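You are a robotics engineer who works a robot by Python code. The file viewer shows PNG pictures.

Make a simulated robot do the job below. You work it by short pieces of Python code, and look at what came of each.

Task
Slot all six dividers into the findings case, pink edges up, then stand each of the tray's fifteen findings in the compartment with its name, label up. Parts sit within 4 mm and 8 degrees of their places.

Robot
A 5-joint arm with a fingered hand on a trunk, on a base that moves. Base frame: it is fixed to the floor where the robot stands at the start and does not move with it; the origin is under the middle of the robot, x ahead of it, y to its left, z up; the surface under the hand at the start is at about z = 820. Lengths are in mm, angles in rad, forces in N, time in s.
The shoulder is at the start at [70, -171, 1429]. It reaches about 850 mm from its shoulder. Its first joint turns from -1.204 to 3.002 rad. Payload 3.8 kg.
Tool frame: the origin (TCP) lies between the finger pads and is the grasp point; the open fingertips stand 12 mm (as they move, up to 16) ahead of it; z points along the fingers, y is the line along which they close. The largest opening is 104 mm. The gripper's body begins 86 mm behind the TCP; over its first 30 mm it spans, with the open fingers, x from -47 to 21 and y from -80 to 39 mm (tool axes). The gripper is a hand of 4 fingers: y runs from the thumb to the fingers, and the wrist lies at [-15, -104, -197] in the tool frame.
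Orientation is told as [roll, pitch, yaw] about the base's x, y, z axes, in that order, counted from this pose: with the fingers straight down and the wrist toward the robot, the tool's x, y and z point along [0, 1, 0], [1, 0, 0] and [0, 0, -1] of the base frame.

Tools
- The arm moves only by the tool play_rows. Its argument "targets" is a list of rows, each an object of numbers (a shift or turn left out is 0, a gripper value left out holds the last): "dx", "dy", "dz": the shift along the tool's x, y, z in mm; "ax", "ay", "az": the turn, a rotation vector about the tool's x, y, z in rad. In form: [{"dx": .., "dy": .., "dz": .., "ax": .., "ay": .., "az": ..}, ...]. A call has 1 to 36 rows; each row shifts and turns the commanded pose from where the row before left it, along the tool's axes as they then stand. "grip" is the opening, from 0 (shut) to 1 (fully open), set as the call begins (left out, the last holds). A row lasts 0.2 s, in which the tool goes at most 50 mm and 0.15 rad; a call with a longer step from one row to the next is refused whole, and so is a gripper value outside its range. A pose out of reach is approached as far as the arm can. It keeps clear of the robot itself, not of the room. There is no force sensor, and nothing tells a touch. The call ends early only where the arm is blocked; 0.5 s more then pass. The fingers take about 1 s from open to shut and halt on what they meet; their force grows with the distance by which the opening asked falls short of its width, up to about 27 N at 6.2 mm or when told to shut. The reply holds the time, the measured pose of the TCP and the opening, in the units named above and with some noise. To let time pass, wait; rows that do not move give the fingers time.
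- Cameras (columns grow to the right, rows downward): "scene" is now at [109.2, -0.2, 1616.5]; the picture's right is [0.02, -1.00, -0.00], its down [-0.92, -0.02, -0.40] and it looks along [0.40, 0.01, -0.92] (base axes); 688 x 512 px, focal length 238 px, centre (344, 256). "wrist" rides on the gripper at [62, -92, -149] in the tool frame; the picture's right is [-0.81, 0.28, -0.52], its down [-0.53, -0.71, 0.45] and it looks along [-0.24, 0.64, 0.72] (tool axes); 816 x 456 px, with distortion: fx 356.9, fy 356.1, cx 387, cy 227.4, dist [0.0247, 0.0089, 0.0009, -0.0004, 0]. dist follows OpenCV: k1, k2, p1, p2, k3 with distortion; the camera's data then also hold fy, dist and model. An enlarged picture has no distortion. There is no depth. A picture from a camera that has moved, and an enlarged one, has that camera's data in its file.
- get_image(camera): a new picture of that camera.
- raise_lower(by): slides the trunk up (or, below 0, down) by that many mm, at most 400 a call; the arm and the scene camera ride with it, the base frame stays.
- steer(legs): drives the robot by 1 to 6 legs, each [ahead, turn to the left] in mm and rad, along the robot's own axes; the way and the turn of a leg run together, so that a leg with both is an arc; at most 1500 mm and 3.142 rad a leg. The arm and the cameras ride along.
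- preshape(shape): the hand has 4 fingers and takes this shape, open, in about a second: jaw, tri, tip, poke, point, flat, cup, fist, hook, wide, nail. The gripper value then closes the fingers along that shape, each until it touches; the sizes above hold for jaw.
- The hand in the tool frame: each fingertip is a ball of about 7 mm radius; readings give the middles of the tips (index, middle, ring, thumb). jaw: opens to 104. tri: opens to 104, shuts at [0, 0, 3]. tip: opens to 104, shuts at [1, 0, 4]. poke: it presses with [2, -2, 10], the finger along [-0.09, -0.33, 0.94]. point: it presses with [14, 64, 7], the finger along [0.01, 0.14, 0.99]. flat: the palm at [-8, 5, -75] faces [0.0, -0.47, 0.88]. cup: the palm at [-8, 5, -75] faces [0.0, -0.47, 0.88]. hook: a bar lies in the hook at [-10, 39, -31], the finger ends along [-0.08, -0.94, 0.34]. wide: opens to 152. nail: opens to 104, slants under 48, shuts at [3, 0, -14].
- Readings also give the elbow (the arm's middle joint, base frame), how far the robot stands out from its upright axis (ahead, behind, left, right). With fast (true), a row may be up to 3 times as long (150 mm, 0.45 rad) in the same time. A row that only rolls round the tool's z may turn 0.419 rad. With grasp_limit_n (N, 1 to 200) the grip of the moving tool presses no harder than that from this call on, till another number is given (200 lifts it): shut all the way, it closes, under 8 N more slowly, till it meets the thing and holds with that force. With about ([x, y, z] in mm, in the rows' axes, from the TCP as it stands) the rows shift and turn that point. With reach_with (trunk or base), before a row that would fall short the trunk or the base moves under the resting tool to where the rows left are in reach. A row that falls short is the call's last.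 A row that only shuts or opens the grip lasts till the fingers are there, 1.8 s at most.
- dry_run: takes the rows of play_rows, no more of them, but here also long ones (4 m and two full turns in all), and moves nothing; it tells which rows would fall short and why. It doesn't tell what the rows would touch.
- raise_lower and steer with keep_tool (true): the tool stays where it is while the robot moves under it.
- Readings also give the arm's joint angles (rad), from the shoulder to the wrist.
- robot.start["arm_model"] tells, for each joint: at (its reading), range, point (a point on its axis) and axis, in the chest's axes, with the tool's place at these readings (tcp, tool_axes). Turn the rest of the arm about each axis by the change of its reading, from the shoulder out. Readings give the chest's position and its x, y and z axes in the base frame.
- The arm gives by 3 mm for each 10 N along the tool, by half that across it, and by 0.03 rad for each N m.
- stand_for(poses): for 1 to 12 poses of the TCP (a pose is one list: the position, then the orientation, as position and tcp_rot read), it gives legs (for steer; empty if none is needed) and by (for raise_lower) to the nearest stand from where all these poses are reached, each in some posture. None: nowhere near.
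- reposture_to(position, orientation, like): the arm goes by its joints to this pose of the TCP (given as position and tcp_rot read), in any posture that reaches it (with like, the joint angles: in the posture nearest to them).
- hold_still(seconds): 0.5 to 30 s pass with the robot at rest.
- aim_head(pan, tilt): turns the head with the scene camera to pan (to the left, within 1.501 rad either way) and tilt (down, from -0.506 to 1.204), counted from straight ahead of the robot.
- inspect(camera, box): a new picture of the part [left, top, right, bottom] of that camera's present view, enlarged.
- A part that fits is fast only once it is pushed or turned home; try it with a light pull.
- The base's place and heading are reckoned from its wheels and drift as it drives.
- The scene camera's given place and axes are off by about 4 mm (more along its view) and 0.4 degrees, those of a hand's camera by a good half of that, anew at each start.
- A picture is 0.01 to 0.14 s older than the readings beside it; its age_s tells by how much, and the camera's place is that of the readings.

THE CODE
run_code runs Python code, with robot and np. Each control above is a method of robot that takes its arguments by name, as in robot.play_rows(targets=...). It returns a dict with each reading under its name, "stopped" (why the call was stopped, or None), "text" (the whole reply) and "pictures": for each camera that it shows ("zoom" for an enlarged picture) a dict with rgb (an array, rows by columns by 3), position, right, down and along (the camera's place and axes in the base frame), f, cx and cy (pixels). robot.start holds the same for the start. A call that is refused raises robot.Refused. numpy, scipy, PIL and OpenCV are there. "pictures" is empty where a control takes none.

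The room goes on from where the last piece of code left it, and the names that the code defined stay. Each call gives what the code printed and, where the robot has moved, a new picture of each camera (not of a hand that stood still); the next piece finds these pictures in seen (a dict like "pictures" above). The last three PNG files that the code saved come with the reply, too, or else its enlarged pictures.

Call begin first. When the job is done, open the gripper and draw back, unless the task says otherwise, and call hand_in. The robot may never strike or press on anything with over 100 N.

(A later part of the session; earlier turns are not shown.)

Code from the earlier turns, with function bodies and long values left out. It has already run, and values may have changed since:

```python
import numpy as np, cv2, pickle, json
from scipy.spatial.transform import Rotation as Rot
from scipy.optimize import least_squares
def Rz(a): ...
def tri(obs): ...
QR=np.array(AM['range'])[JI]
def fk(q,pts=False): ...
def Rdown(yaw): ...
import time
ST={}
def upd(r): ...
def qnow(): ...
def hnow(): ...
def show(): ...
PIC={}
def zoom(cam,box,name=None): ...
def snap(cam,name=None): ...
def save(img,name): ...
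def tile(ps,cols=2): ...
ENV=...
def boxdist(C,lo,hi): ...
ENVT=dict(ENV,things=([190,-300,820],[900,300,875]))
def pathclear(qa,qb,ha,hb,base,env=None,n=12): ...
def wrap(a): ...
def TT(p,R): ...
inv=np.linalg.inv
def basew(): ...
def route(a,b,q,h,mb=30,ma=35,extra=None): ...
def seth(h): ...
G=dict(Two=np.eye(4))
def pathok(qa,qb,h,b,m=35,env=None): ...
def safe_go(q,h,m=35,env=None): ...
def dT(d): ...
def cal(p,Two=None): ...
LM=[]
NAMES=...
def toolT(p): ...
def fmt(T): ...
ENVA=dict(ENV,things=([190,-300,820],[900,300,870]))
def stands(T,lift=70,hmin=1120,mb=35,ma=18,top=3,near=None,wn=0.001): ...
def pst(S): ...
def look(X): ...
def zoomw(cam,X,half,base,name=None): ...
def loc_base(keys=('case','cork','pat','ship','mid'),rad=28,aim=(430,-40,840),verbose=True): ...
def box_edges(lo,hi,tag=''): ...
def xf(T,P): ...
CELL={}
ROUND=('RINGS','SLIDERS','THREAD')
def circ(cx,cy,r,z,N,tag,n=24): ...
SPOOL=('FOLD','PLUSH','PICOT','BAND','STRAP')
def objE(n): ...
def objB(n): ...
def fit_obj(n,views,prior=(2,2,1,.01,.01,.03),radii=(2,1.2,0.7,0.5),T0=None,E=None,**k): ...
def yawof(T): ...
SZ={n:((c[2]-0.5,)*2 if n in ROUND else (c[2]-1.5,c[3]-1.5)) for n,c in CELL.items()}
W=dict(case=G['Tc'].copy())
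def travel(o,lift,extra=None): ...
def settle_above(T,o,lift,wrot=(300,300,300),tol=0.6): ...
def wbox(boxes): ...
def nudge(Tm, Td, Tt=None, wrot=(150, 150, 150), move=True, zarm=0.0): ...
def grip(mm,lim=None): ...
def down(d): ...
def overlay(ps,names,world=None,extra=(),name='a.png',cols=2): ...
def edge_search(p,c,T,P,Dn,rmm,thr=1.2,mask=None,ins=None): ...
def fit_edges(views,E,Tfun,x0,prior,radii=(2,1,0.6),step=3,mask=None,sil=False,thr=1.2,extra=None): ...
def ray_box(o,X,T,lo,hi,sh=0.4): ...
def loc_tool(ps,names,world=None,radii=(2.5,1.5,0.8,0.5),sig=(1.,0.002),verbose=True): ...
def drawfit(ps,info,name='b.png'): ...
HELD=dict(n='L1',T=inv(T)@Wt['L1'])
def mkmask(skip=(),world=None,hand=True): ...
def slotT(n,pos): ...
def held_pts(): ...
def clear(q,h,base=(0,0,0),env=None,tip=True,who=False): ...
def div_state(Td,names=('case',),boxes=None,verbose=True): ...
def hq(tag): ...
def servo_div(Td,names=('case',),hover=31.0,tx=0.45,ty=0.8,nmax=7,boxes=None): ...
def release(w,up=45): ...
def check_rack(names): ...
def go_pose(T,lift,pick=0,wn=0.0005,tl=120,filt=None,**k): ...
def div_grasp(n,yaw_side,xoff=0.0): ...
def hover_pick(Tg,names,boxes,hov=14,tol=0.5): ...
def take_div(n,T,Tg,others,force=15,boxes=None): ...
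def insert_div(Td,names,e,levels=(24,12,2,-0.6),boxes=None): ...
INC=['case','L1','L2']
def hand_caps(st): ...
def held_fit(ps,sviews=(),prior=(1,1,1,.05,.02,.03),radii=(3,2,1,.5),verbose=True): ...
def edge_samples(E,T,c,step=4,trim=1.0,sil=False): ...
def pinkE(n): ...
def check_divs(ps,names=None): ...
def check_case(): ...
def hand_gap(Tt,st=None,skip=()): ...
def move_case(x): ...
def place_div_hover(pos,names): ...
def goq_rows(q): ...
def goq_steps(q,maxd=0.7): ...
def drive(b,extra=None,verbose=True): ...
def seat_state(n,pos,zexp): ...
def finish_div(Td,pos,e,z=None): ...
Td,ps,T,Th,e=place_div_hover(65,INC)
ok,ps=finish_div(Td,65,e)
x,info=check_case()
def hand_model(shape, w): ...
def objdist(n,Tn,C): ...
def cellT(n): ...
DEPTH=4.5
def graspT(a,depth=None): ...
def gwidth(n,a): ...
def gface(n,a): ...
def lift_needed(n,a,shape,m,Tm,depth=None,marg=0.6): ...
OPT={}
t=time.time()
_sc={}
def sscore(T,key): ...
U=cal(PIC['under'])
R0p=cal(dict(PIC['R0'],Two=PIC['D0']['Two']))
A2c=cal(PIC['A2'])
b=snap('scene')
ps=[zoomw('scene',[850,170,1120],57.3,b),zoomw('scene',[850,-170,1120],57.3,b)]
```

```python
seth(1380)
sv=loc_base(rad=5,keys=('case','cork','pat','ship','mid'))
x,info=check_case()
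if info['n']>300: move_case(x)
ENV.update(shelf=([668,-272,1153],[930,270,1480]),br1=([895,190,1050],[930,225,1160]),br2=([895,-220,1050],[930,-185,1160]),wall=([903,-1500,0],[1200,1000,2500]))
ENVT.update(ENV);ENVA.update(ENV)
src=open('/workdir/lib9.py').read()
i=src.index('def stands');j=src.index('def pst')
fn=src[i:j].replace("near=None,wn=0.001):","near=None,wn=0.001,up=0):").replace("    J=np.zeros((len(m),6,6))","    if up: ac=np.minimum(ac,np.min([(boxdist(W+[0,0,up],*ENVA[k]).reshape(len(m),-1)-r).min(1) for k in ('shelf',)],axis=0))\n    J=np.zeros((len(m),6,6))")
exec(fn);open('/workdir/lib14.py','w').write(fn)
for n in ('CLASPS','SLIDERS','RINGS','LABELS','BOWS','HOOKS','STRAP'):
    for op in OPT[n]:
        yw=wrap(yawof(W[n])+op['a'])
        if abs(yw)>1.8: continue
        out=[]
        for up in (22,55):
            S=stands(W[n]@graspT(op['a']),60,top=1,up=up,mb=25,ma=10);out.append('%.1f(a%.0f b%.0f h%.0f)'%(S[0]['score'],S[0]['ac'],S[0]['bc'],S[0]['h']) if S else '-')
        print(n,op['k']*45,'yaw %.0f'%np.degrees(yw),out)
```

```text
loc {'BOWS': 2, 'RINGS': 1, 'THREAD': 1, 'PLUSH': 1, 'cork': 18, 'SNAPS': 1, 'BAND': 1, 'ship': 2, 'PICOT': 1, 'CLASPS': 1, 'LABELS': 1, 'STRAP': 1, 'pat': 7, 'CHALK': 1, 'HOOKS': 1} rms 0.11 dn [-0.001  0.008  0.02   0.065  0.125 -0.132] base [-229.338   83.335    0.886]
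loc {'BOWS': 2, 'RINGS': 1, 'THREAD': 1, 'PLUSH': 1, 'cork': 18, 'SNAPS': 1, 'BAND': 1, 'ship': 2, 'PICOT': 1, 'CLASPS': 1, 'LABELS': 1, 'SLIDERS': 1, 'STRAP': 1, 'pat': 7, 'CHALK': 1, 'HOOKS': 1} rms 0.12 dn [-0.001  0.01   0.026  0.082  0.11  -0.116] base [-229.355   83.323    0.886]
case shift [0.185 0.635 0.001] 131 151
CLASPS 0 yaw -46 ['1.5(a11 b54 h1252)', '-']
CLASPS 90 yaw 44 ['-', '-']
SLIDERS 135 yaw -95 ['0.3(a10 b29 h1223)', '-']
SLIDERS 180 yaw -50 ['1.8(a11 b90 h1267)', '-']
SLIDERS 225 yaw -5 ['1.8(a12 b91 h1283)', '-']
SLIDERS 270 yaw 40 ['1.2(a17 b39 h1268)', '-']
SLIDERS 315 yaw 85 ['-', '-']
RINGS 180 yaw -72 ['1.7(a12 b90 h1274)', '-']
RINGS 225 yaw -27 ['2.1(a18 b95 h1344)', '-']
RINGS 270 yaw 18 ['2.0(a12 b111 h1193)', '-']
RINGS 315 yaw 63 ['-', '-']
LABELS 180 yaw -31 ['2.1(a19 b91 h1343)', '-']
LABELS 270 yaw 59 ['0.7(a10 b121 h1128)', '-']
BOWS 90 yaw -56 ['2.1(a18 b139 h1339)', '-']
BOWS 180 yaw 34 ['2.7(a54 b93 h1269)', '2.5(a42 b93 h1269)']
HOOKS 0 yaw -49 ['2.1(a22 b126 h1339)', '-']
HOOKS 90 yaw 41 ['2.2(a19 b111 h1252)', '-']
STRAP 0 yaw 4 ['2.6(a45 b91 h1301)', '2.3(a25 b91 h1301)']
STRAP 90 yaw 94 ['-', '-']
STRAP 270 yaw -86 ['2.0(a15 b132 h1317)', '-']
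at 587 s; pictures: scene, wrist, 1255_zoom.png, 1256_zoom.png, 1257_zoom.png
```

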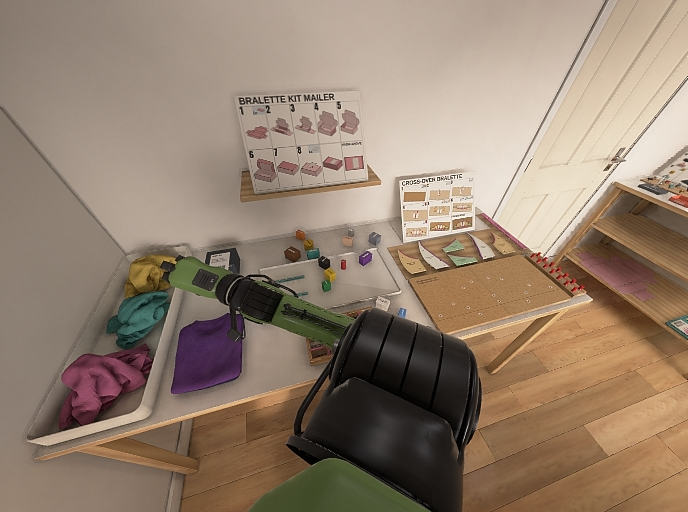

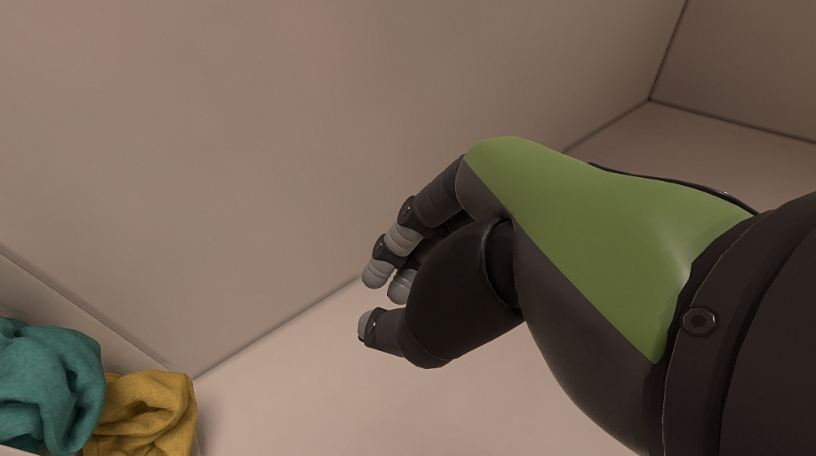

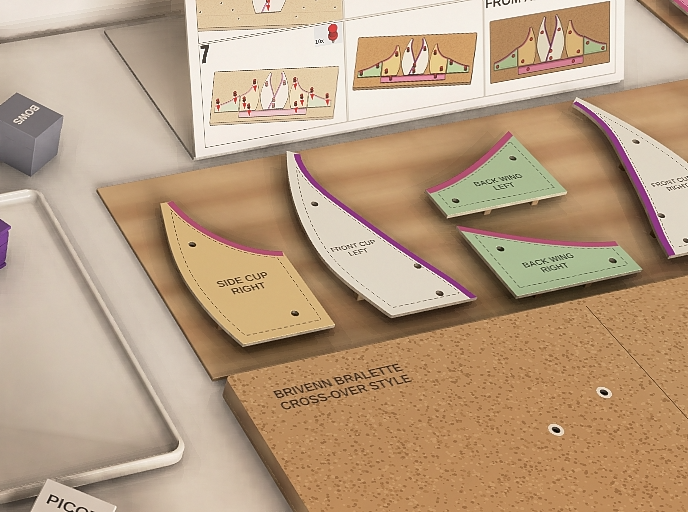

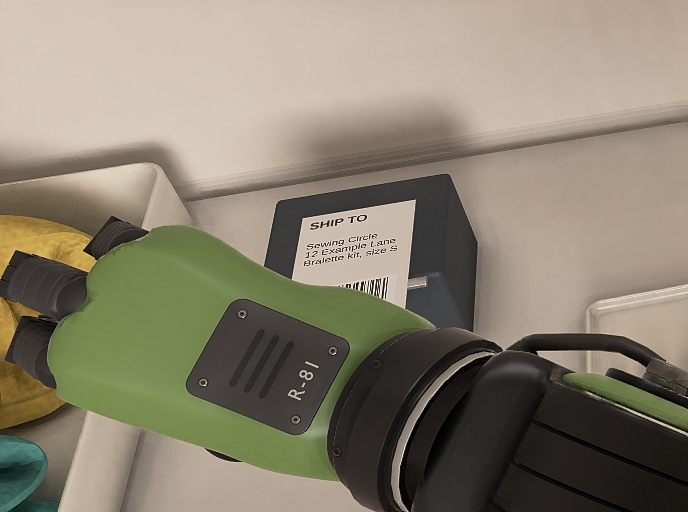

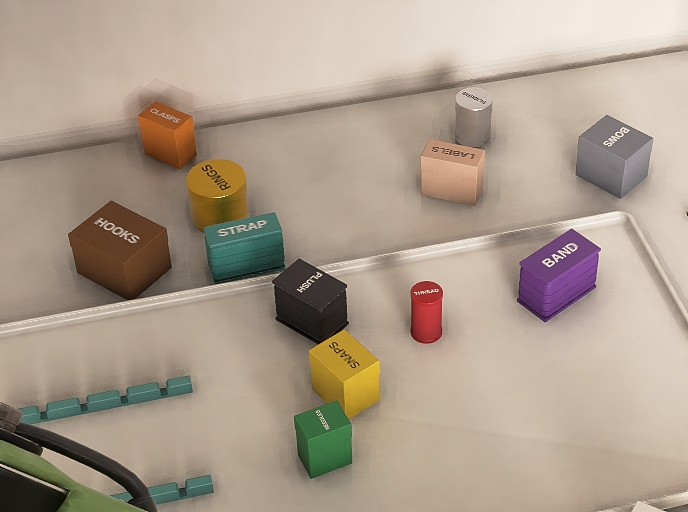

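```python
lib = r'''
def held_fit(ps,sviews=(),prior=(1,1,1,.05,.02,.03),radii=(3,2,1,.5),verbose=True):
    n=HELD['n'];vs=list(ps)+list(sviews);Tt=toolT(ps[0]);T0=HELD['T']
    if n in CELL:
        prior=(1.2,1.2,1.2,.04,.04,1e-5 if n in ROUND else .04)
        def extra(x):
            H=T0@dT(x);P=xf(H,[0,0,-4])[0];return np.array([(P[1]+0.3)/0.6,(H[2,3]-HELD['z0'])/1.5])
    else:
        def extra(x): return np.array([xf(inv(T0@dT(x)),[0,-0.3,3.5])[0][1]/0.35])
    x,info=fit_edges(vs,objE(n),lambda x,k:Tt@T0@dT(x),np.zeros(6),prior,radii,mask=mkmask([n]),extra=extra,step=2 if n in CELL else 3)
    HELD['T']=T0@dT(x);H=HELD['T'];G['hinfo']=info
    if verbose: print('held',H[:3,3],'up in tool',H[:3,2],'moved',x[:3],np.degrees(x[3:]),info['n'],info['tot'],round(info['rms'],2))
    return Tt@H
def item_edges(n,sides=True):
    dx,dy=SZ[n];ez=np.eye(3)[2]
    if n in ROUND:
        rad=lambda a:np.array([np.cos(a),np.sin(a),0])
        return circ(0,0,dx/2,0,lambda a:[ez,rad(a)],'top')+(circ(0,0,dx/2,-40,lambda a:[-ez,rad(a)],'bot') if sides else [])
    E=box_edges([-dx/2,-dy/2,-40],[dx/2,dy/2,0]);o=[]
    for P0,P1,N,_ in E:
        if P0[2]==0 and P1[2]==0: o.append((P0,P1,N,'top'))
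        elif sides and P0[2]==P1[2]: o.append((P0,P1,N,'bot'))
        elif sides and n not in SPOOL: o.append((P0,P1,N,'side'))
    return o
IB=[[220,200,480,345],[240,290,500,435]]
CB=[[40,130,448,358],[250,228,658,456],[40,228,448,456]]
def nearby(n,d=170): return [m for m in W if m in CELL and m not in INC and np.linalg.norm(W[m][:3,3]-W[n][:3,3])<d]
def fine_gap(Tt,shape,w,skip=(),held=False):
    C,r=hand_model(shape,w);C=xf(Tt,C)
    if held:
        lo,hi=objB(HELD['n'])[0];k=1/0.9 if HELD['n'] in ROUND else 1
        P=np.array([[x*k,y*k,z] for x in np.linspace(lo[0],hi[0],6) for y in np.linspace(lo[1],hi[1],6) for z in(-40,-20)]);C=np.vstack([C,xf(Tt@HELD['T'],P)]);r=np.r_[r,np.zeros(len(P))]
    return sorted((round(float((objdist(m,W[m],C)-r).min()),1),m) for m in W if m not in skip)[:3]
def set_shape(shape,w):
    if ST['shape']!=shape: upd(robot.preshape(shape=shape))
    grip(w)
def take_item(n,a,shape,T,Tg,force=8,lift=70):
    down(T[2,3]-Tg[2,3]);ps=wbox(IB);T=loc_tool(ps,nearby(n));print('at depth',(inv(Tg)@T)[:3,3])
    grip(0,force);upd(robot.hold_still(seconds=0.5));print('opening',ST['opening'],'width',round(gwidth(n,a),1),ST['fingertips'])
    H=inv(T)@W.pop(n);HELD.update(n=n,T=H,z0=H[2,3],a=a,shape=shape)
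    for l in LM:
        if l['grp']==n:l['off']=True
    down(-min(lift,15));ps=wbox(IB);Th=held_fit(ps)
    if lift>15: down(-(lift-15));ps=wbox(IB);Th=held_fit(ps)
    print('opening',ST['opening']);return ps,Th
def pick_item(n,a,shape,depth=None,**k):
    Tg=W[n]@graspT(a,depth);Tg=TT(Tg[:3,3],Rdown(yawof(W[n])+a));w=gwidth(n,a)+9
    print(n,'grasp',fmt(Tg),'gaps',fine_gap(Tg,shape,w))
    o=go_pose(Tg,35,**k);set_shape(shape,w);settle_above(Tg,o,35)
    ps,T=hover_pick(Tg,nearby(n),IB+[CB[2]],hov=15,tol=0.8)
    return ps,T,Tg
IBOT=TT([0,0,-40],np.eye(3))
def item_target(n):
    Td=cellT(n)
    return Td
def item_state(Td,verbose=False):
    ps=wbox(CB+IB);T=loc_tool(ps,INC,verbose=verbose);Th=held_fit(ps,verbose=verbose);n=HELD['n'];dx,dy=SZ[n]
    P=np.array([[a*dx/2,b*dy/2,z] for z in(-40,-14) for a in(-1,1) for b in(-1,1)])*([0,0,1] if n in ROUND else 1)
    D=inv(Td)@Th;e=xf(D,P)-P;rot=np.degrees(Rot.from_matrix(D[:3,:3]).as_rotvec())
    print('ERR bottom',e[:4].mean(0),'max xy',np.abs(e[:,:2]).max(0),'rot',rot,'fit',G['hinfo']['n'],G['hinfo']['tot'],'cam',G['info']['n'])
    return ps,T,Th,e,rot
def servo_item(Td,hover=31.5,tol=1.1,nmax=8):
    for i in range(nmax):
        ps,T,Th,e,rot=item_state(Td);z=e[:4,2].mean();m=np.abs(e[:,:2]).max();good=m<tol
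        if good and z<hover+2.5: return ps,T,Th,e
        if not good: nudge(Th@IBOT,Td@IBOT,T,wrot=(50,50,60))
        if z>hover+1 and m<5: down(z-hover)
    raise RuntimeError('servo did not converge')
def place_hover(**k):
    n=HELD['n'];Td=cellT(n);Tp=Td@inv(HELD['T'])
    S=G.get('dummy');Tn=Td@graspT(HELD['a'])
    o=go_pose(Tn,60,tl=130,**k)
    ps=wbox(IB);held_fit(ps);Tp=Td@inv(HELD['T'])
    settle_above(Tp,o,56,wrot=(100,100,100),tol=1.5)
    return (Td,)+servo_item(Td)
def release_lift(T,Th,Td):
    n=HELD['n'];w=gwidth(n,HELD['a']);T0=T.copy();T0[2,3]-=(Th@IBOT)[2,3]-(Td@IBOT)[2,3]
    for z in np.arange(0,22,0.5):
        Tz=T0.copy();Tz[2,3]+=z
        if min(fine_gap(Tz,HELD['shape'],w+4)[0][0],fine_gap(Tz,HELD['shape'],w-2)[0][0])>0.3: return z
    return 22
def lower_item(Td,T,Th,e,zr=None):
    n=HELD['n'];z=e[:4,2].mean();zr=release_lift(T,Th,Td) if zr is None else zr;print('release height',zr)
    for zz in sorted({max(21,zr),max(zr,7)},reverse=True):
        down(z-zz);ps=wbox(CB);T2_=loc_tool(ps,INC,verbose=False);z=((T2_@HELD['T'])@IBOT)[2,3]-(Td@IBOT)[2,3]
        ps=wbox(IB)
        for p in ps:p['dn']=G['lastdn']
        H0=HELD['T'].copy();Th=held_fit(ps,verbose=False);d=inv(H0)@HELD['T'];sl=np.degrees(Rot.from_matrix(d[:3,:3]).as_rotvec())
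        print('z %.1f'%z,'offset',(inv(Td)@Th@IBOT)[:2,3],'slip',d[:3,3],sl)
        if z>zz+2.5 or abs(d[2,3])>3 or np.abs(sl[:2]).max()>7: print('HELD UP');return False,ps
        HELD['T']=H0
    if z-zr>0.6: down(z-zr)
    return True,ps
_lt=loc_tool
def loc_tool(ps,*a,**k):
    T=_lt(ps,*a,**k);G['lastdn']=ps[0]['dn'].copy();return T
def let_go(Td,up=50):
    n=HELD['n'];w=gwidth(n,HELD['a']);grip(w+4.5);upd(robot.hold_still(seconds=0.5));HELD.clear();W[n]=Td;down(-up)
    ps=wbox(CB+[[220,280,520,448]]);T=loc_tool(ps,INC,verbose=False)
    Tn,x,info=fit_obj(n,ps,(2,2,1,.01,.01,1e-5 if n in ROUND else .05),radii=(3.5,2,1,.5),E=item_edges(n,False),step=2)
    print(n,'in its cell: off',x[:3],np.degrees(x[3:]),info['n'],info['tot']);W[n]=Td@TT([x[0],x[1],0],Rz(x[5]));INC.append(n)
    overlay([ps[2],ps[3]],[n]);down(-70);return ps
'''
open('/workdir/lib15.py','w').write(lib); exec(lib)
ps,T,Tg=pick_item('CHALK',0,'tri')
overlay(ps[:2],nearby('CHALK'))
```

```text
CHALK grasp [ 296.97 -233.73  861.12    0.      0.     56.49] gaps [(3.9, 'CHALK'), (15.4, 'PICOT'), (43.4, 'FOLD')]
  b [-235.   80.] 48 q [-0.98  1.12  1.    0.67  0.99] h 1394 score 2.95 arm 136 base 316 self 116 room 4.2 dh 8 dq 0.04
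  b [-150.   80.] 35 q [-1.04  1.22  1.39  0.42  0.9 ] h 1392 score 2.90 arm 136 base 263 self 126 room 5.8 dh 6 dq 0.04
  b [-270.  -56.] 51 q [-0.95  1.21  1.33  0.3   1.13] h 1390 score 2.89 arm 136 base 348 self 126 room 4.6 dh 8 dq 0.04
legs [[150.0, 0.0], [0.0, -0.727], [-319.913, 0.0], [0.0, 0.44]]
base [-455.918  145.81     0.607] wanted [-450.   150.     0.6]
legs [[0.0, -0.895], [231.981, 0.0], [0.0, 1.121]]
base [-227.658   83.464    0.858] wanted [-234.588   80.011    0.833]
loc {'BOWS': 2, 'RINGS': 1, 'THREAD': 1, 'PLUSH': 1, 'SNAPS': 1, 'BAND': 1, 'ship': 3, 'PICOT': 1, 'CLASPS': 1, 'LABELS': 1, 'STRAP': 1, 'pat': 3, 'HOOKS': 1} rms 0.16 dn [-0.001  0.024  0.066 -0.032  0.102 -0.11 ] base [-229.182   82.135    0.857]
ik q [-0.971  1.078  0.963  0.695  0.974] h 1401.1 ep [ 0.  0. -0.] er [ 0.  0. -0.] clear (34.82742517797145, 'cork', 19)
tool [ 296.95 -234.19  896.19   -0.45   -0.83   56.51] dn [-2.383  2.08   0.005  8.773 11.236  2.423] 255 280 0.7
tool [ 298.45 -234.33  874.71   -0.3    -0.53   56.77] dn [-1.301  1.098  1.878  6.461  6.737 -1.144] 210 231 0.59
at 611 s; pictures: scene, wrist, a.png
```

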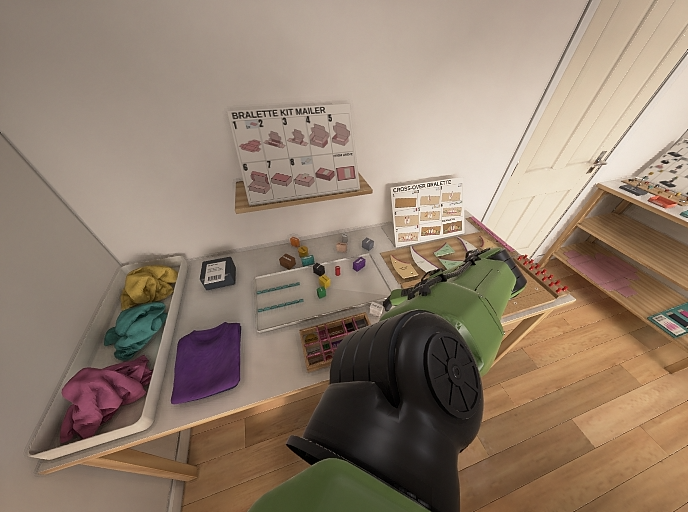

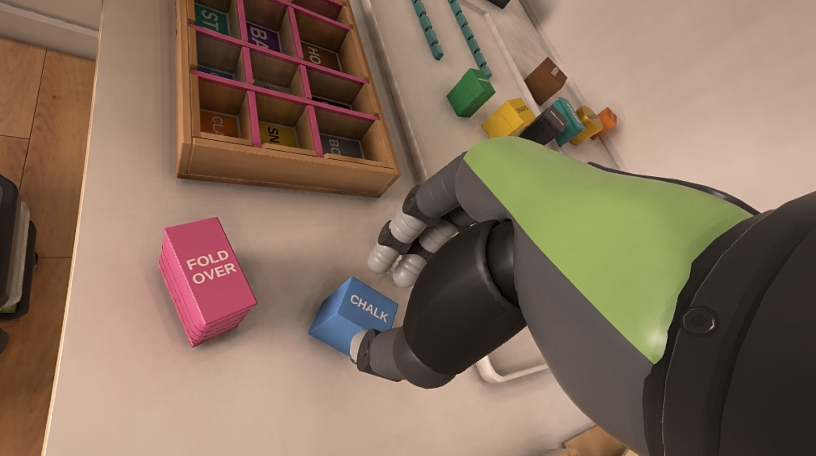

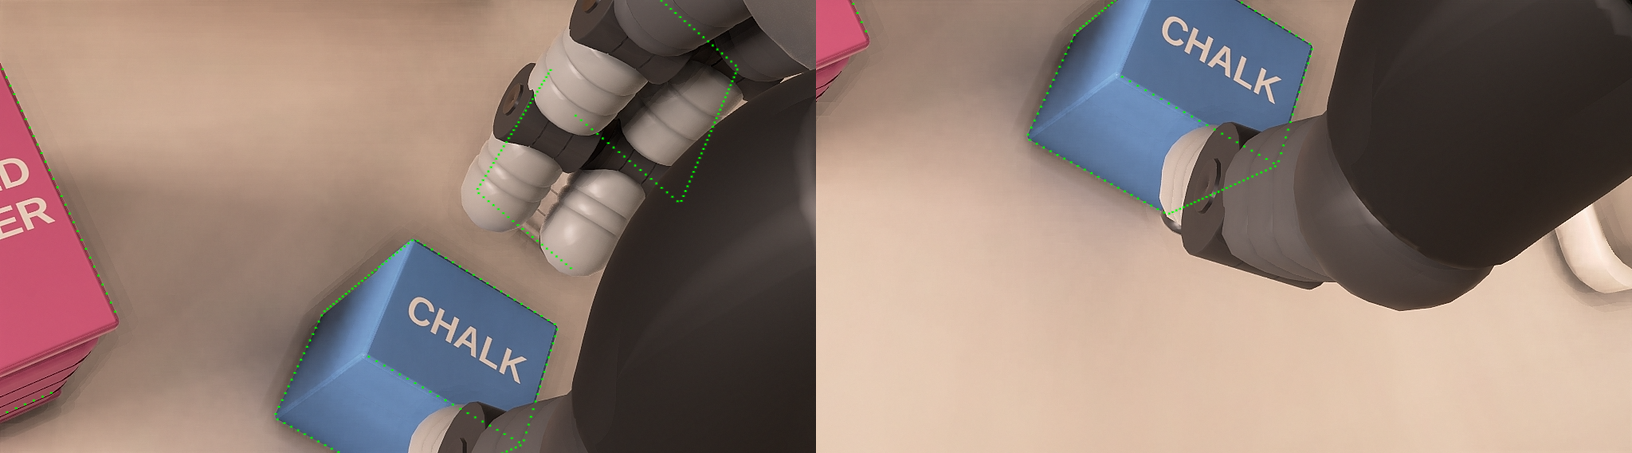

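```python
ps,Th=take_item('CHALK',0,'tri',T,Tg)
overlay(ps,[],extra=[(objE('CHALK'),Th)])
```

```text
tool [ 298.5  -233.84  860.96   -0.55   -0.35   56.72] dn [-1.117  0.532  2.837  1.032  8.022 -5.395] 109 134 0.61
at depth [-1.339  0.758  0.16 ]
opening 19.8 width 23.2 [[8.7, 16.3, 4.2], [-9.0, 18.0, 3.9], [-25.4, -6.2, -61.9], [0.0, -17.0, 3.2]]
held [ 0.458 -0.445 -0.349] up in tool [-0.019  0.022 -1.   ] moved [ 0.309 -0.879 -0.817] [0.547 0.907 3.459] 139 157 0.89
held [ 0.384 -0.178 -0.06 ] up in tool [-0.019  0.026 -0.999] moved [ 0.268 -0.096 -0.282] [0.022 0.241 0.181] 136 153 0.92
opening 19.8
at 616 s; pictures: scene, wrist, a.png
```

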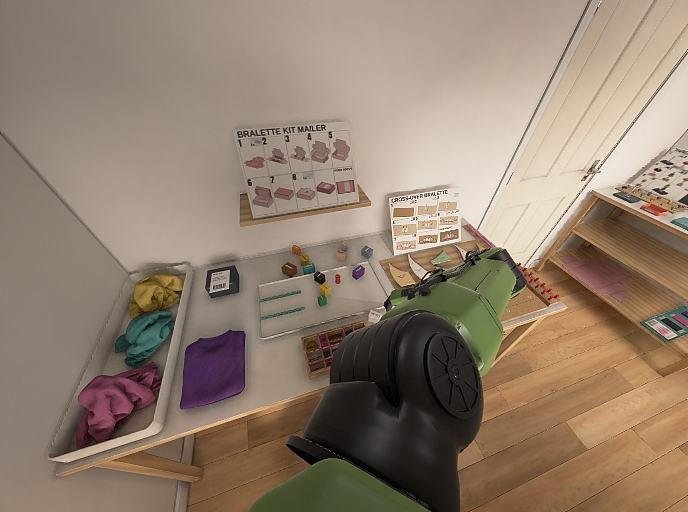

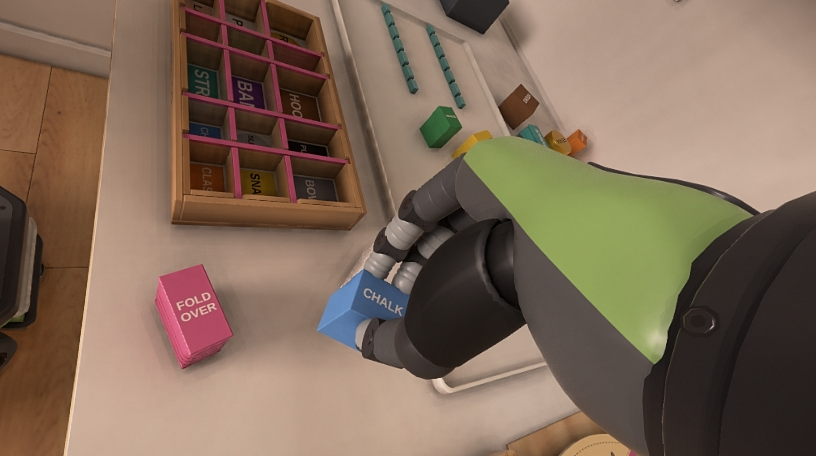

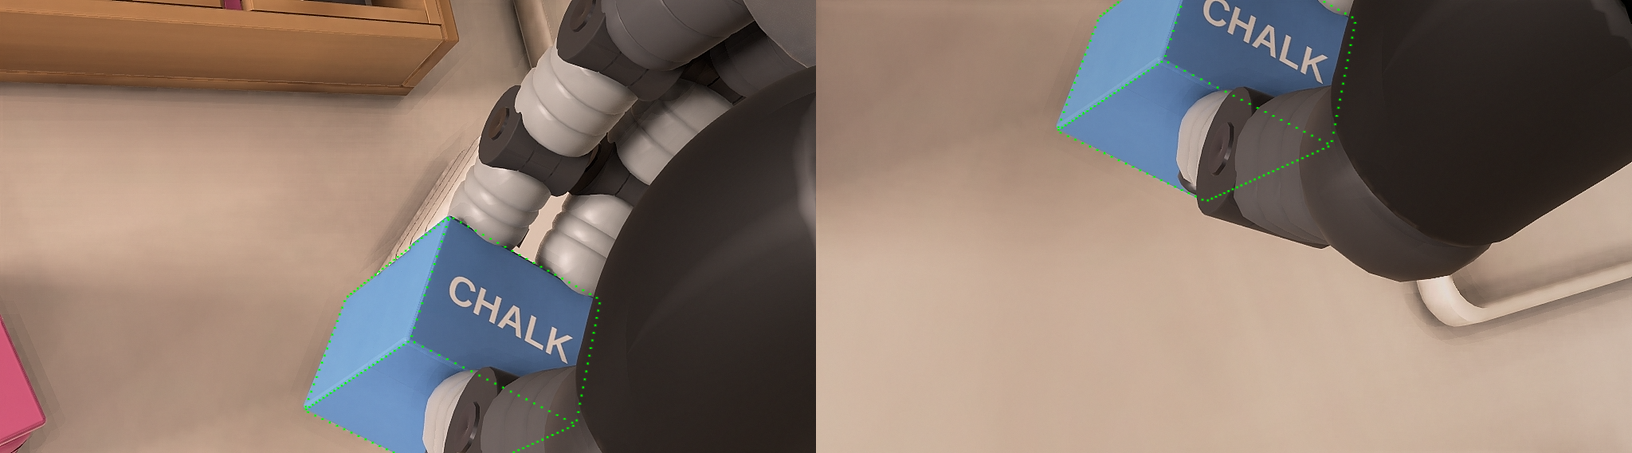

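```python
def go_pose(T,lift,pick=0,wn=0.0005,tl=120,filt=None,**k):
    S=stands(T,125,near=basew(),top=8,wn=wn,**k) or stands(T,60,near=basew(),top=8,wn=wn,**k)
    if filt: S=[s for s in S if filt(s)]
    pst(S[pick:pick+1]);o=S[pick];travel(o,tl,held_pts());loc_base();G['o']=o
    return o
Td,ps,T,Th,e=place_hover()
print(release_lift(T,Th,Td))
overlay([ps[0],ps[2],ps[3],ps[4]],['case'],extra=[(objE('CHALK'),Th,(255,255,0))])
```

```text
b [-384.  165.] 40 q [-1.05  1.6   1.66 -0.47  2.17] h 1332 score 2.82 arm 149 base 310 self 158 room 4.1 dh 7 dq 0.06
Traceback (most recent call last):
  File "code82", line 7, in <module>
    Td,ps,T,Th,e=place_hover()
                 ~~~~~~~~~~~^^
  File "code82", line 5, in go_pose
    pst(S[pick:pick+1]);o=S[pick];travel(o,tl,held_pts());loc_base();G['o']=o
                                  ~~~~~~^^^^^^^^^^^^^^^^^
RuntimeError: no travel plan
at 616 s; pictures: none, as the robot has not moved
```

```python
def lifted(q,dz):
    if dz==0: return np.array(q)
    p0,R0_=fk(q)
    def f(x):
        p,R=fk(x);return np.r_[p-p0-[0,0,dz],60*Rot.from_matrix(R0_.T@R).as_rotvec(),(x-q)*20]
    return least_squares(f,np.clip(q,QR[:,0]+0.051,QR[:,1]-0.051),bounds=(QR[:,0]+0.05,QR[:,1]-0.05)).x
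def travel(o,lift,extra=None):
    b0=basew();q0=qnow();hq=min(1486,o['h']+lift);ok=lambda qa,qb,h,b:pathok(qa,qb,h,b,35)
    rt=lambda a,b,q,h:route(a,b,q,h,extra=extra) is not None
    c0=clear(q0,hnow(),b0,ENVT)
    for mid in (False,True):
      for la,lb in ((0,0),(70,0),(0,70),(70,70),(150,150)):
        qa,qb=lifted(q0,la),lifted(o['q'],lb)
        for hh in sorted({max(hq,min(hnow(),hq+100)),min(1486,max(hq,hnow())+50),1486}):
            if min(clear(q0,h_,b0,ENVT) for h_ in np.linspace(hnow(),hh,4))<min(c0-1,20): continue
            if la and pathclear(q0,qa,hh,hh,b0)<min(c0-1,20): continue
            if lb and pathclear(qb,o['q'],hh,hh,o['b'])<20: continue
            if min(clear(o['q'],h_,o['b'],ENVT) for h_ in np.linspace(hq,hh,4))<15: continue
            steps=None
            if not mid:
                if ok(qa,qb,hh,b0) and rt(b0,o['b'],qb,hh): steps=[('q',qb),('b',o['b'])]
                elif ok(qa,qb,hh,o['b']) and rt(b0,o['b'],qa,hh): steps=[('b',o['b']),('q',qb)]
            else:
                for bm in ([-450,150,0.6],[-550,100,0.3],[-650,0,0.8],[-700,100,0]):
                    if ok(qa,qb,hh,bm) and rt(b0,bm,qa,hh) and rt(bm,o['b'],qb,hh): steps=[('b',bm),('q',qb),('b',o['b'])];break
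            if steps:
                seth(hh)
                if la: goq_steps(qa)
                for k,v in steps: goq_steps(v) if k=='q' else drive(v,extra)
                if lb: goq_steps(o['q'])
                return
    raise RuntimeError('no travel plan')
Td,ps,T,Th,e=place_hover()
print(release_lift(T,Th,Td))
overlay([ps[0],ps[2],ps[3],ps[4]],['case'],extra=[(objE('CHALK'),Th,(255,255,0))])
```

```text
b [-384.  165.] 40 q [-1.05  1.6   1.66 -0.47  2.17] h 1332 score 2.82 arm 149 base 310 self 158 room 4.1 dh 7 dq 0.06
legs [[150.0, 0.0], [0.0, -0.738], [-254.064, 0.0], [0.0, 0.577]]
base [-384.843  169.563    0.683] wanted [-383.574  164.843    0.697]
loc {'BOWS': 2, 'RINGS': 1, 'THREAD': 1, 'PLUSH': 1, 'SNAPS': 1, 'BAND': 2, 'ship': 3, 'STRAP': 1, 'HOOKS': 1} rms 0.14 dn [-0.001  0.019  0.044 -0.017  0.048 -0.059] base [-380.806  168.921    0.68 ]
held [ 0.867 -0.011  0.026] up in tool [ 0.006  0.03  -1.   ] moved [ 0.197  0.471 -0.09 ] [-1.429  0.239 -2.371] 122 128 0.68
ik q [-0.998  1.547  1.678 -0.507  2.108] h 1330.7 ep [ 0. -0.  0.] er [ 0.001 -0.     0.   ] clear (201.3971645567712, 'cork', 12)
ERR bottom [ 0.933  0.661 55.052] max xy [1.165 0.732] rot [-0.057  0.375  0.226] fit 348 369 cam 2770
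nudge ep [ -0.785  -0.681 -55.054] ew [ 0.057 -0.375 -0.226] dq [ 0.01  -0.015  0.003 -0.008 -0.014] arm dz -0.6 left [ 0.03  -0.091  0.022]
ERR bottom [ 0.427  0.132 30.394] max xy [0.498 0.266] rot [-0.177 -0.102 -0.263] fit 339 359 cam 2187
0.0
at 632 s; pictures: scene, wrist, a.png
```

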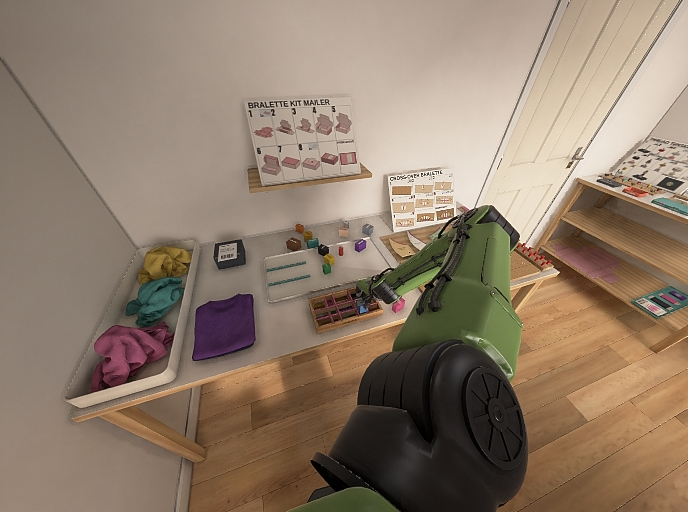

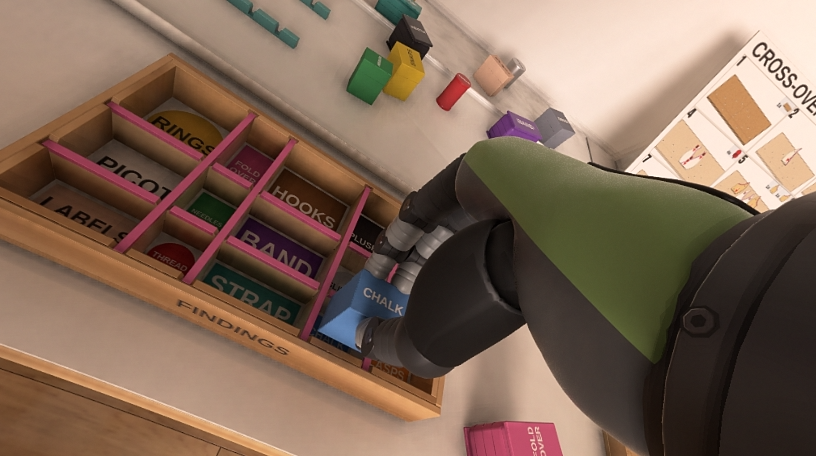

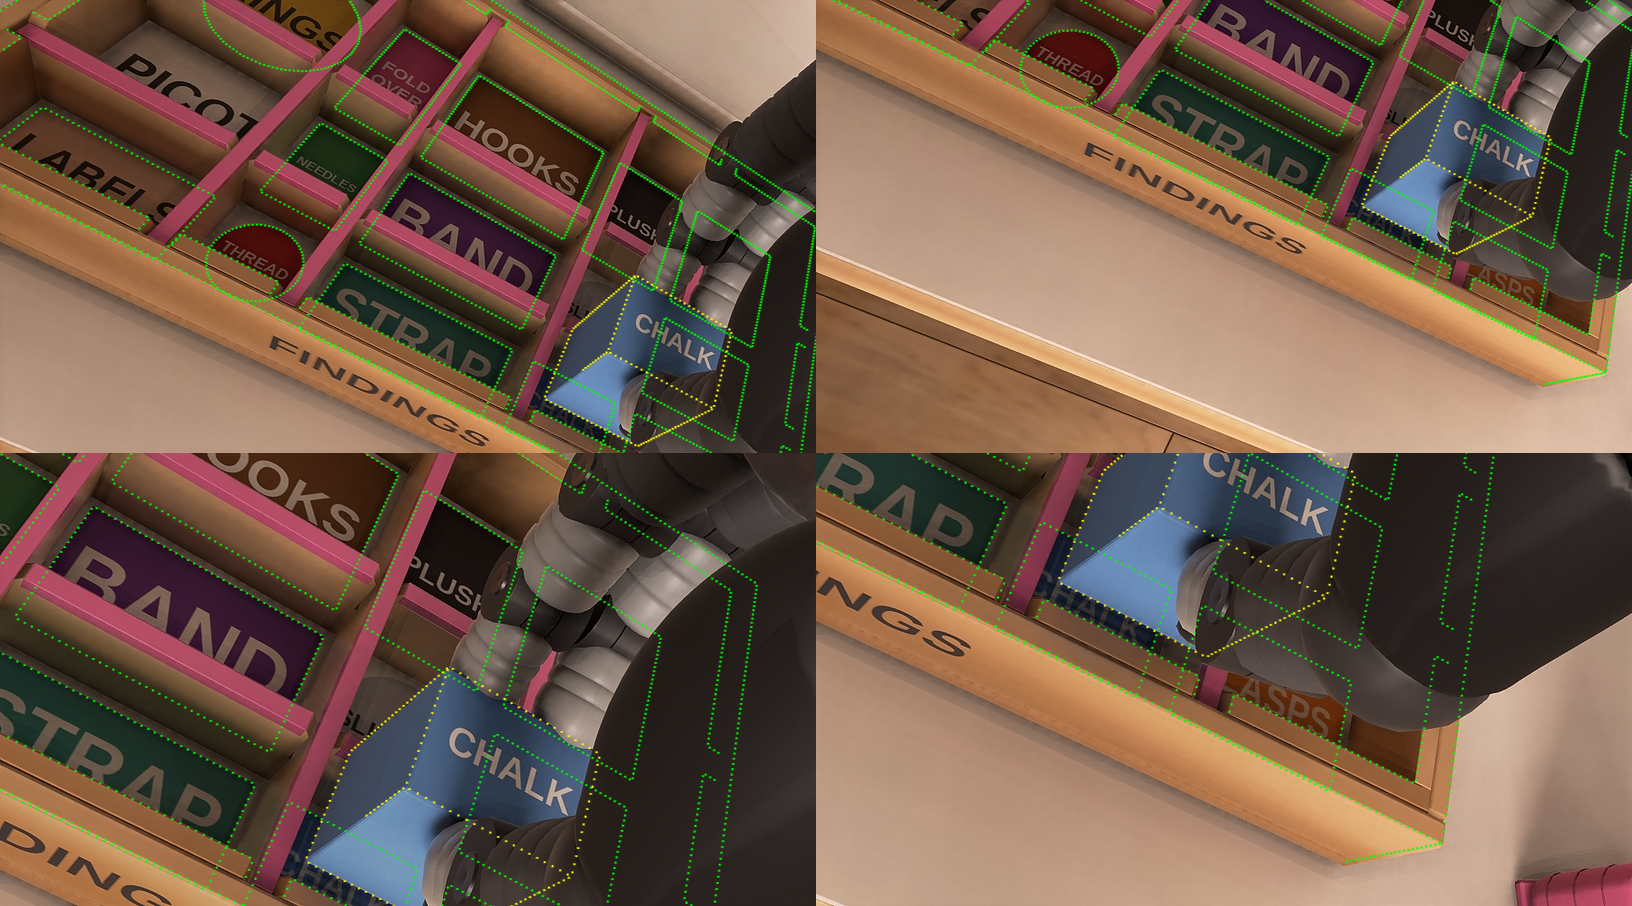

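```python
ok,ps=lower_item(Td,T,Th,e)
if ok: ps=let_go(Td)
```

```text
release height 0.0
z 20.9 offset [0.513 1.468] slip [-0.429  0.363  0.516] [ 2.685 -0.356  0.846]
z 7.6 offset [0.129 0.831] slip [-0.445  0.295  0.403] [ 0.475 -0.266 -0.955]
CHALK in its cell: off [ 1.627 -0.003 -0.135] [ 0.013  0.179 -0.096] 112 112
at 639 s; pictures: scene, wrist, a.png
```

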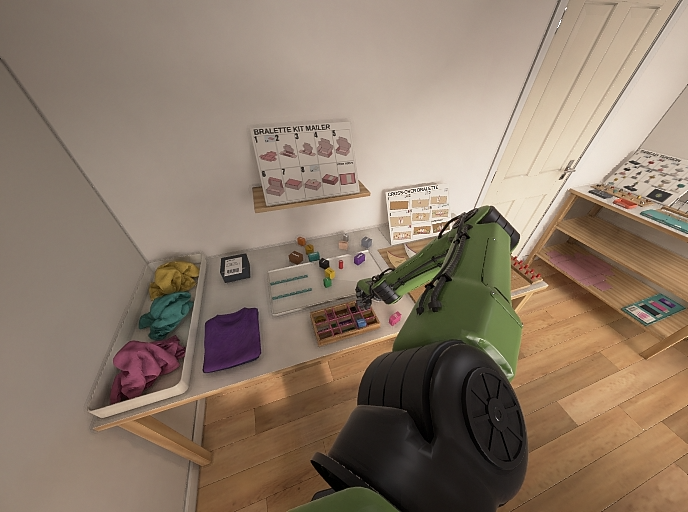

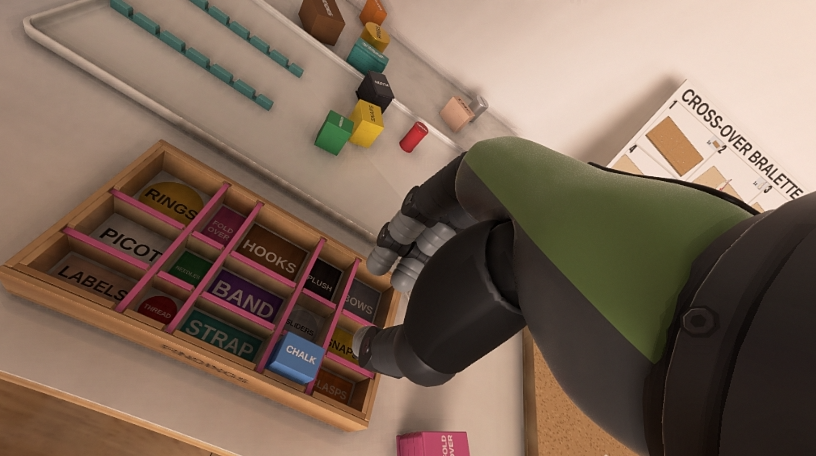

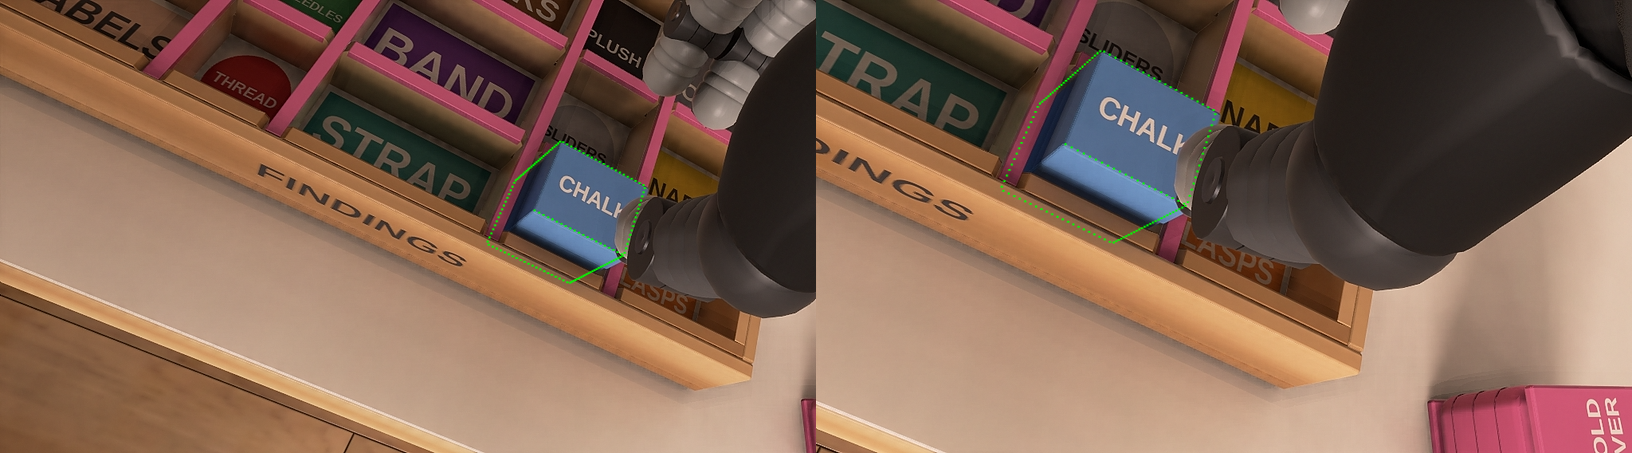

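```python
for n,c in CELL.items(): SZ[n]=(c[2]-1.,c[3]-1.)
def add_label_lm(n):
    pass
ps,T,Tg=pick_item('FOLD',-np.pi/2,'tri')
overlay(ps[:2],['FOLD'])
save(zoom('wrist',[260,240,440,341]),'b.png')
```

```text
FOLD grasp [ 221.58 -208.18  861.28    0.      0.     19.9 ] gaps [(3.9, 'FOLD'), (46.7, 'case'), (52.2, 'L2')]
  b [-392.  142.] 35 q [-0.92  1.45  1.25  0.17  1.66] h 1321 score 2.92 arm 143 base 325 self 148 room 4.0 dh 10 dq 0.04
legs [[0.0, 0.1], [-95.32, 0.0], [0.0, -0.177], [70.0, 0.0]]
base [-389.274  142.544    0.611] wanted [-392.221  141.954    0.603]
loc {'BOWS': 2, 'RINGS': 1, 'THREAD': 1, 'PLUSH': 1, 'cork': 5, 'SNAPS': 1, 'BAND': 2, 'ship': 3, 'PICOT': 3, 'CLASPS': 1, 'STRAP': 1, 'pat': 2, 'HOOKS': 1} rms 0.16 dn [ 0.001 -0.04  -0.103  0.355 -0.067  0.083] base [-389.67   142.774    0.61 ]
ik q [-0.921  1.438  1.237  0.176  1.648] h 1324.2 ep [ 0. -0. -0.] er [0. 0. 0.] clear (63.16381307117952, 'cork', 12)
tool [ 221.98 -207.59  897.07   -0.08   -0.25   19.88] dn [-0.326 -0.453  0.854  3.411  2.314  0.408] 137 137 0.19
tool [ 221.93 -207.72  876.07   -0.05   -0.06   19.82] dn [ 0.965 -1.281 -0.207 -0.475 -0.194 -0.35 ] 99 99 0.63
at 648 s; pictures: scene, wrist, a.png, b.png
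```

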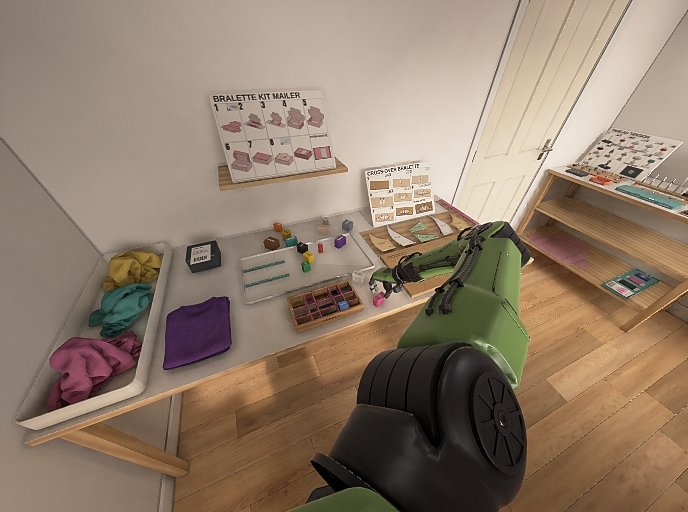

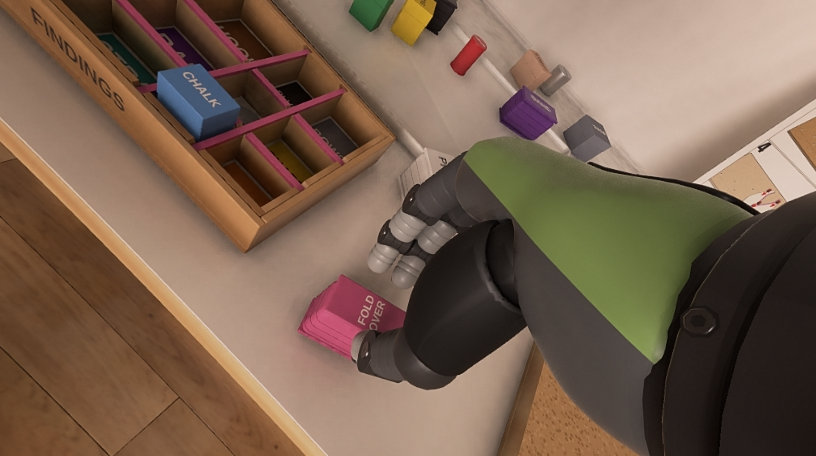

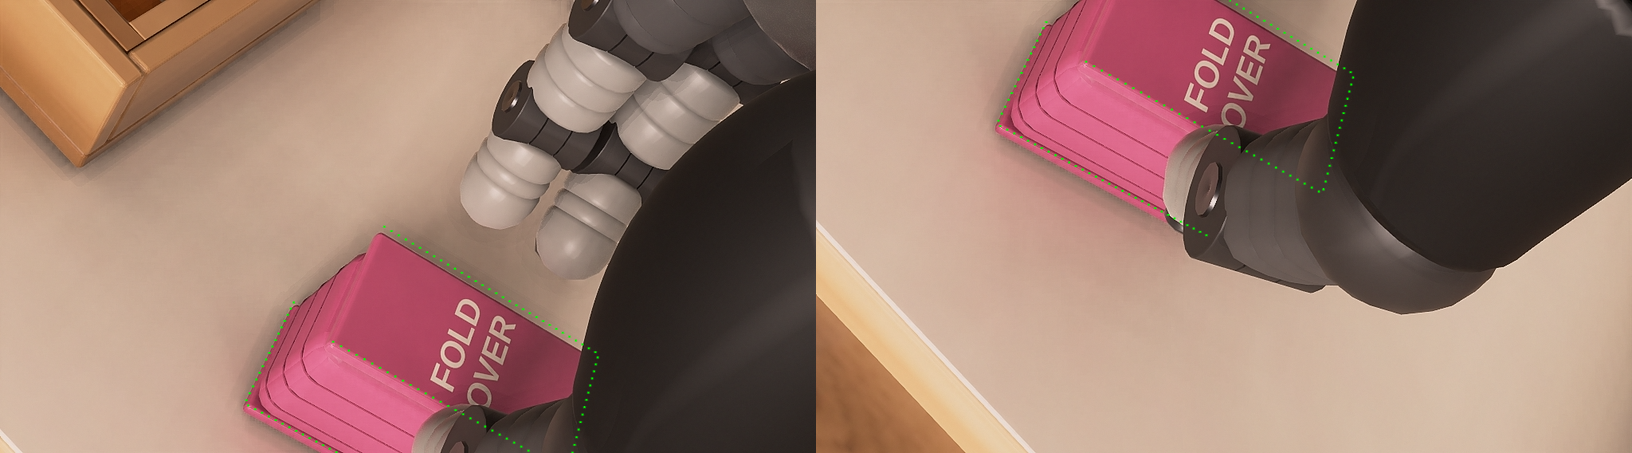

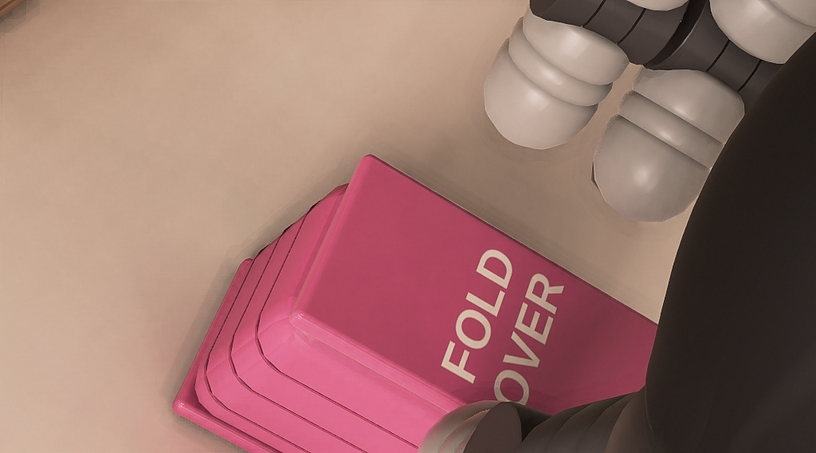

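```python
def item_edges(n,sides=True):
    dx,dy=SZ[n];ez=np.eye(3)[2]
    if n in ROUND:
        rad=lambda a:np.array([np.cos(a),np.sin(a),0])
        return circ(0,0,dx/2,0,lambda a:[ez,rad(a)],'top')+(circ(0,0,dx/2,-40,lambda a:[-ez,rad(a)],'bot') if sides else [])
    sp=n in SPOOL;s=0.25 if sp else 0.08
    E=box_edges([-dx/2+s,-dy/2+s,-40+s],[dx/2-s,dy/2-s,-s]);o=[];tg=('S',np.zeros(3),True)
    for P0,P1,N,_ in E:
        if P0[2]>-1 and P1[2]>-1: o.append((P0,P1,N,tg if (sp and sides) else 'top'))
        elif sides and P0[2]==P1[2]: o.append((P0,P1,N,tg if sp else 'bot'))
        elif sides and not sp: o.append((P0,P1,N,'side'))
    return o
ps,T=hover_pick(Tg,['FOLD','case','CHALK'],IB+[CB[2],[40,0,448,228]],hov=15,tol=0.8)
overlay(ps[:2],['FOLD'],name='b.png')
ps,Th=take_item('FOLD',-np.pi/2,'tri',T,Tg)
overlay(ps,[],extra=[(objE('FOLD'),Th)])
```

```text
tool [ 221.63 -207.92  876.     -0.33   -0.16   19.97] dn [ 0.143 -0.705 -0.422  0.933  2.992 -5.007] 324 374 0.8
tool [ 220.68 -209.27  860.03   -0.03   -0.04   19.89] dn [ 0.77   0.082  0.42   0.228  0.603 -0.427] 42 44 0.43
at depth [-0.716 -1.215  1.25 ]
opening 19.4 width 23.0 [[8.0, 15.5, 3.7], [-9.3, 16.2, 3.8], [-25.6, -4.6, -65.1], [-0.9, -18.3, 3.4]]
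held [-0.397 -0.622 -0.959] up in tool [-0.002 -0.03  -1.   ] moved [-1.112  1.838 -1.292] [-1.79  -0.054  0.434] 69 74 0.56
held [-0.587 -0.673 -0.996] up in tool [-0.008 -0.031 -0.999] moved [-0.19   0.052  0.039] [-0.055 -0.379  0.121] 68 73 0.5
opening 19.4
at 653 s; pictures: scene, wrist, b.png, a.png
```

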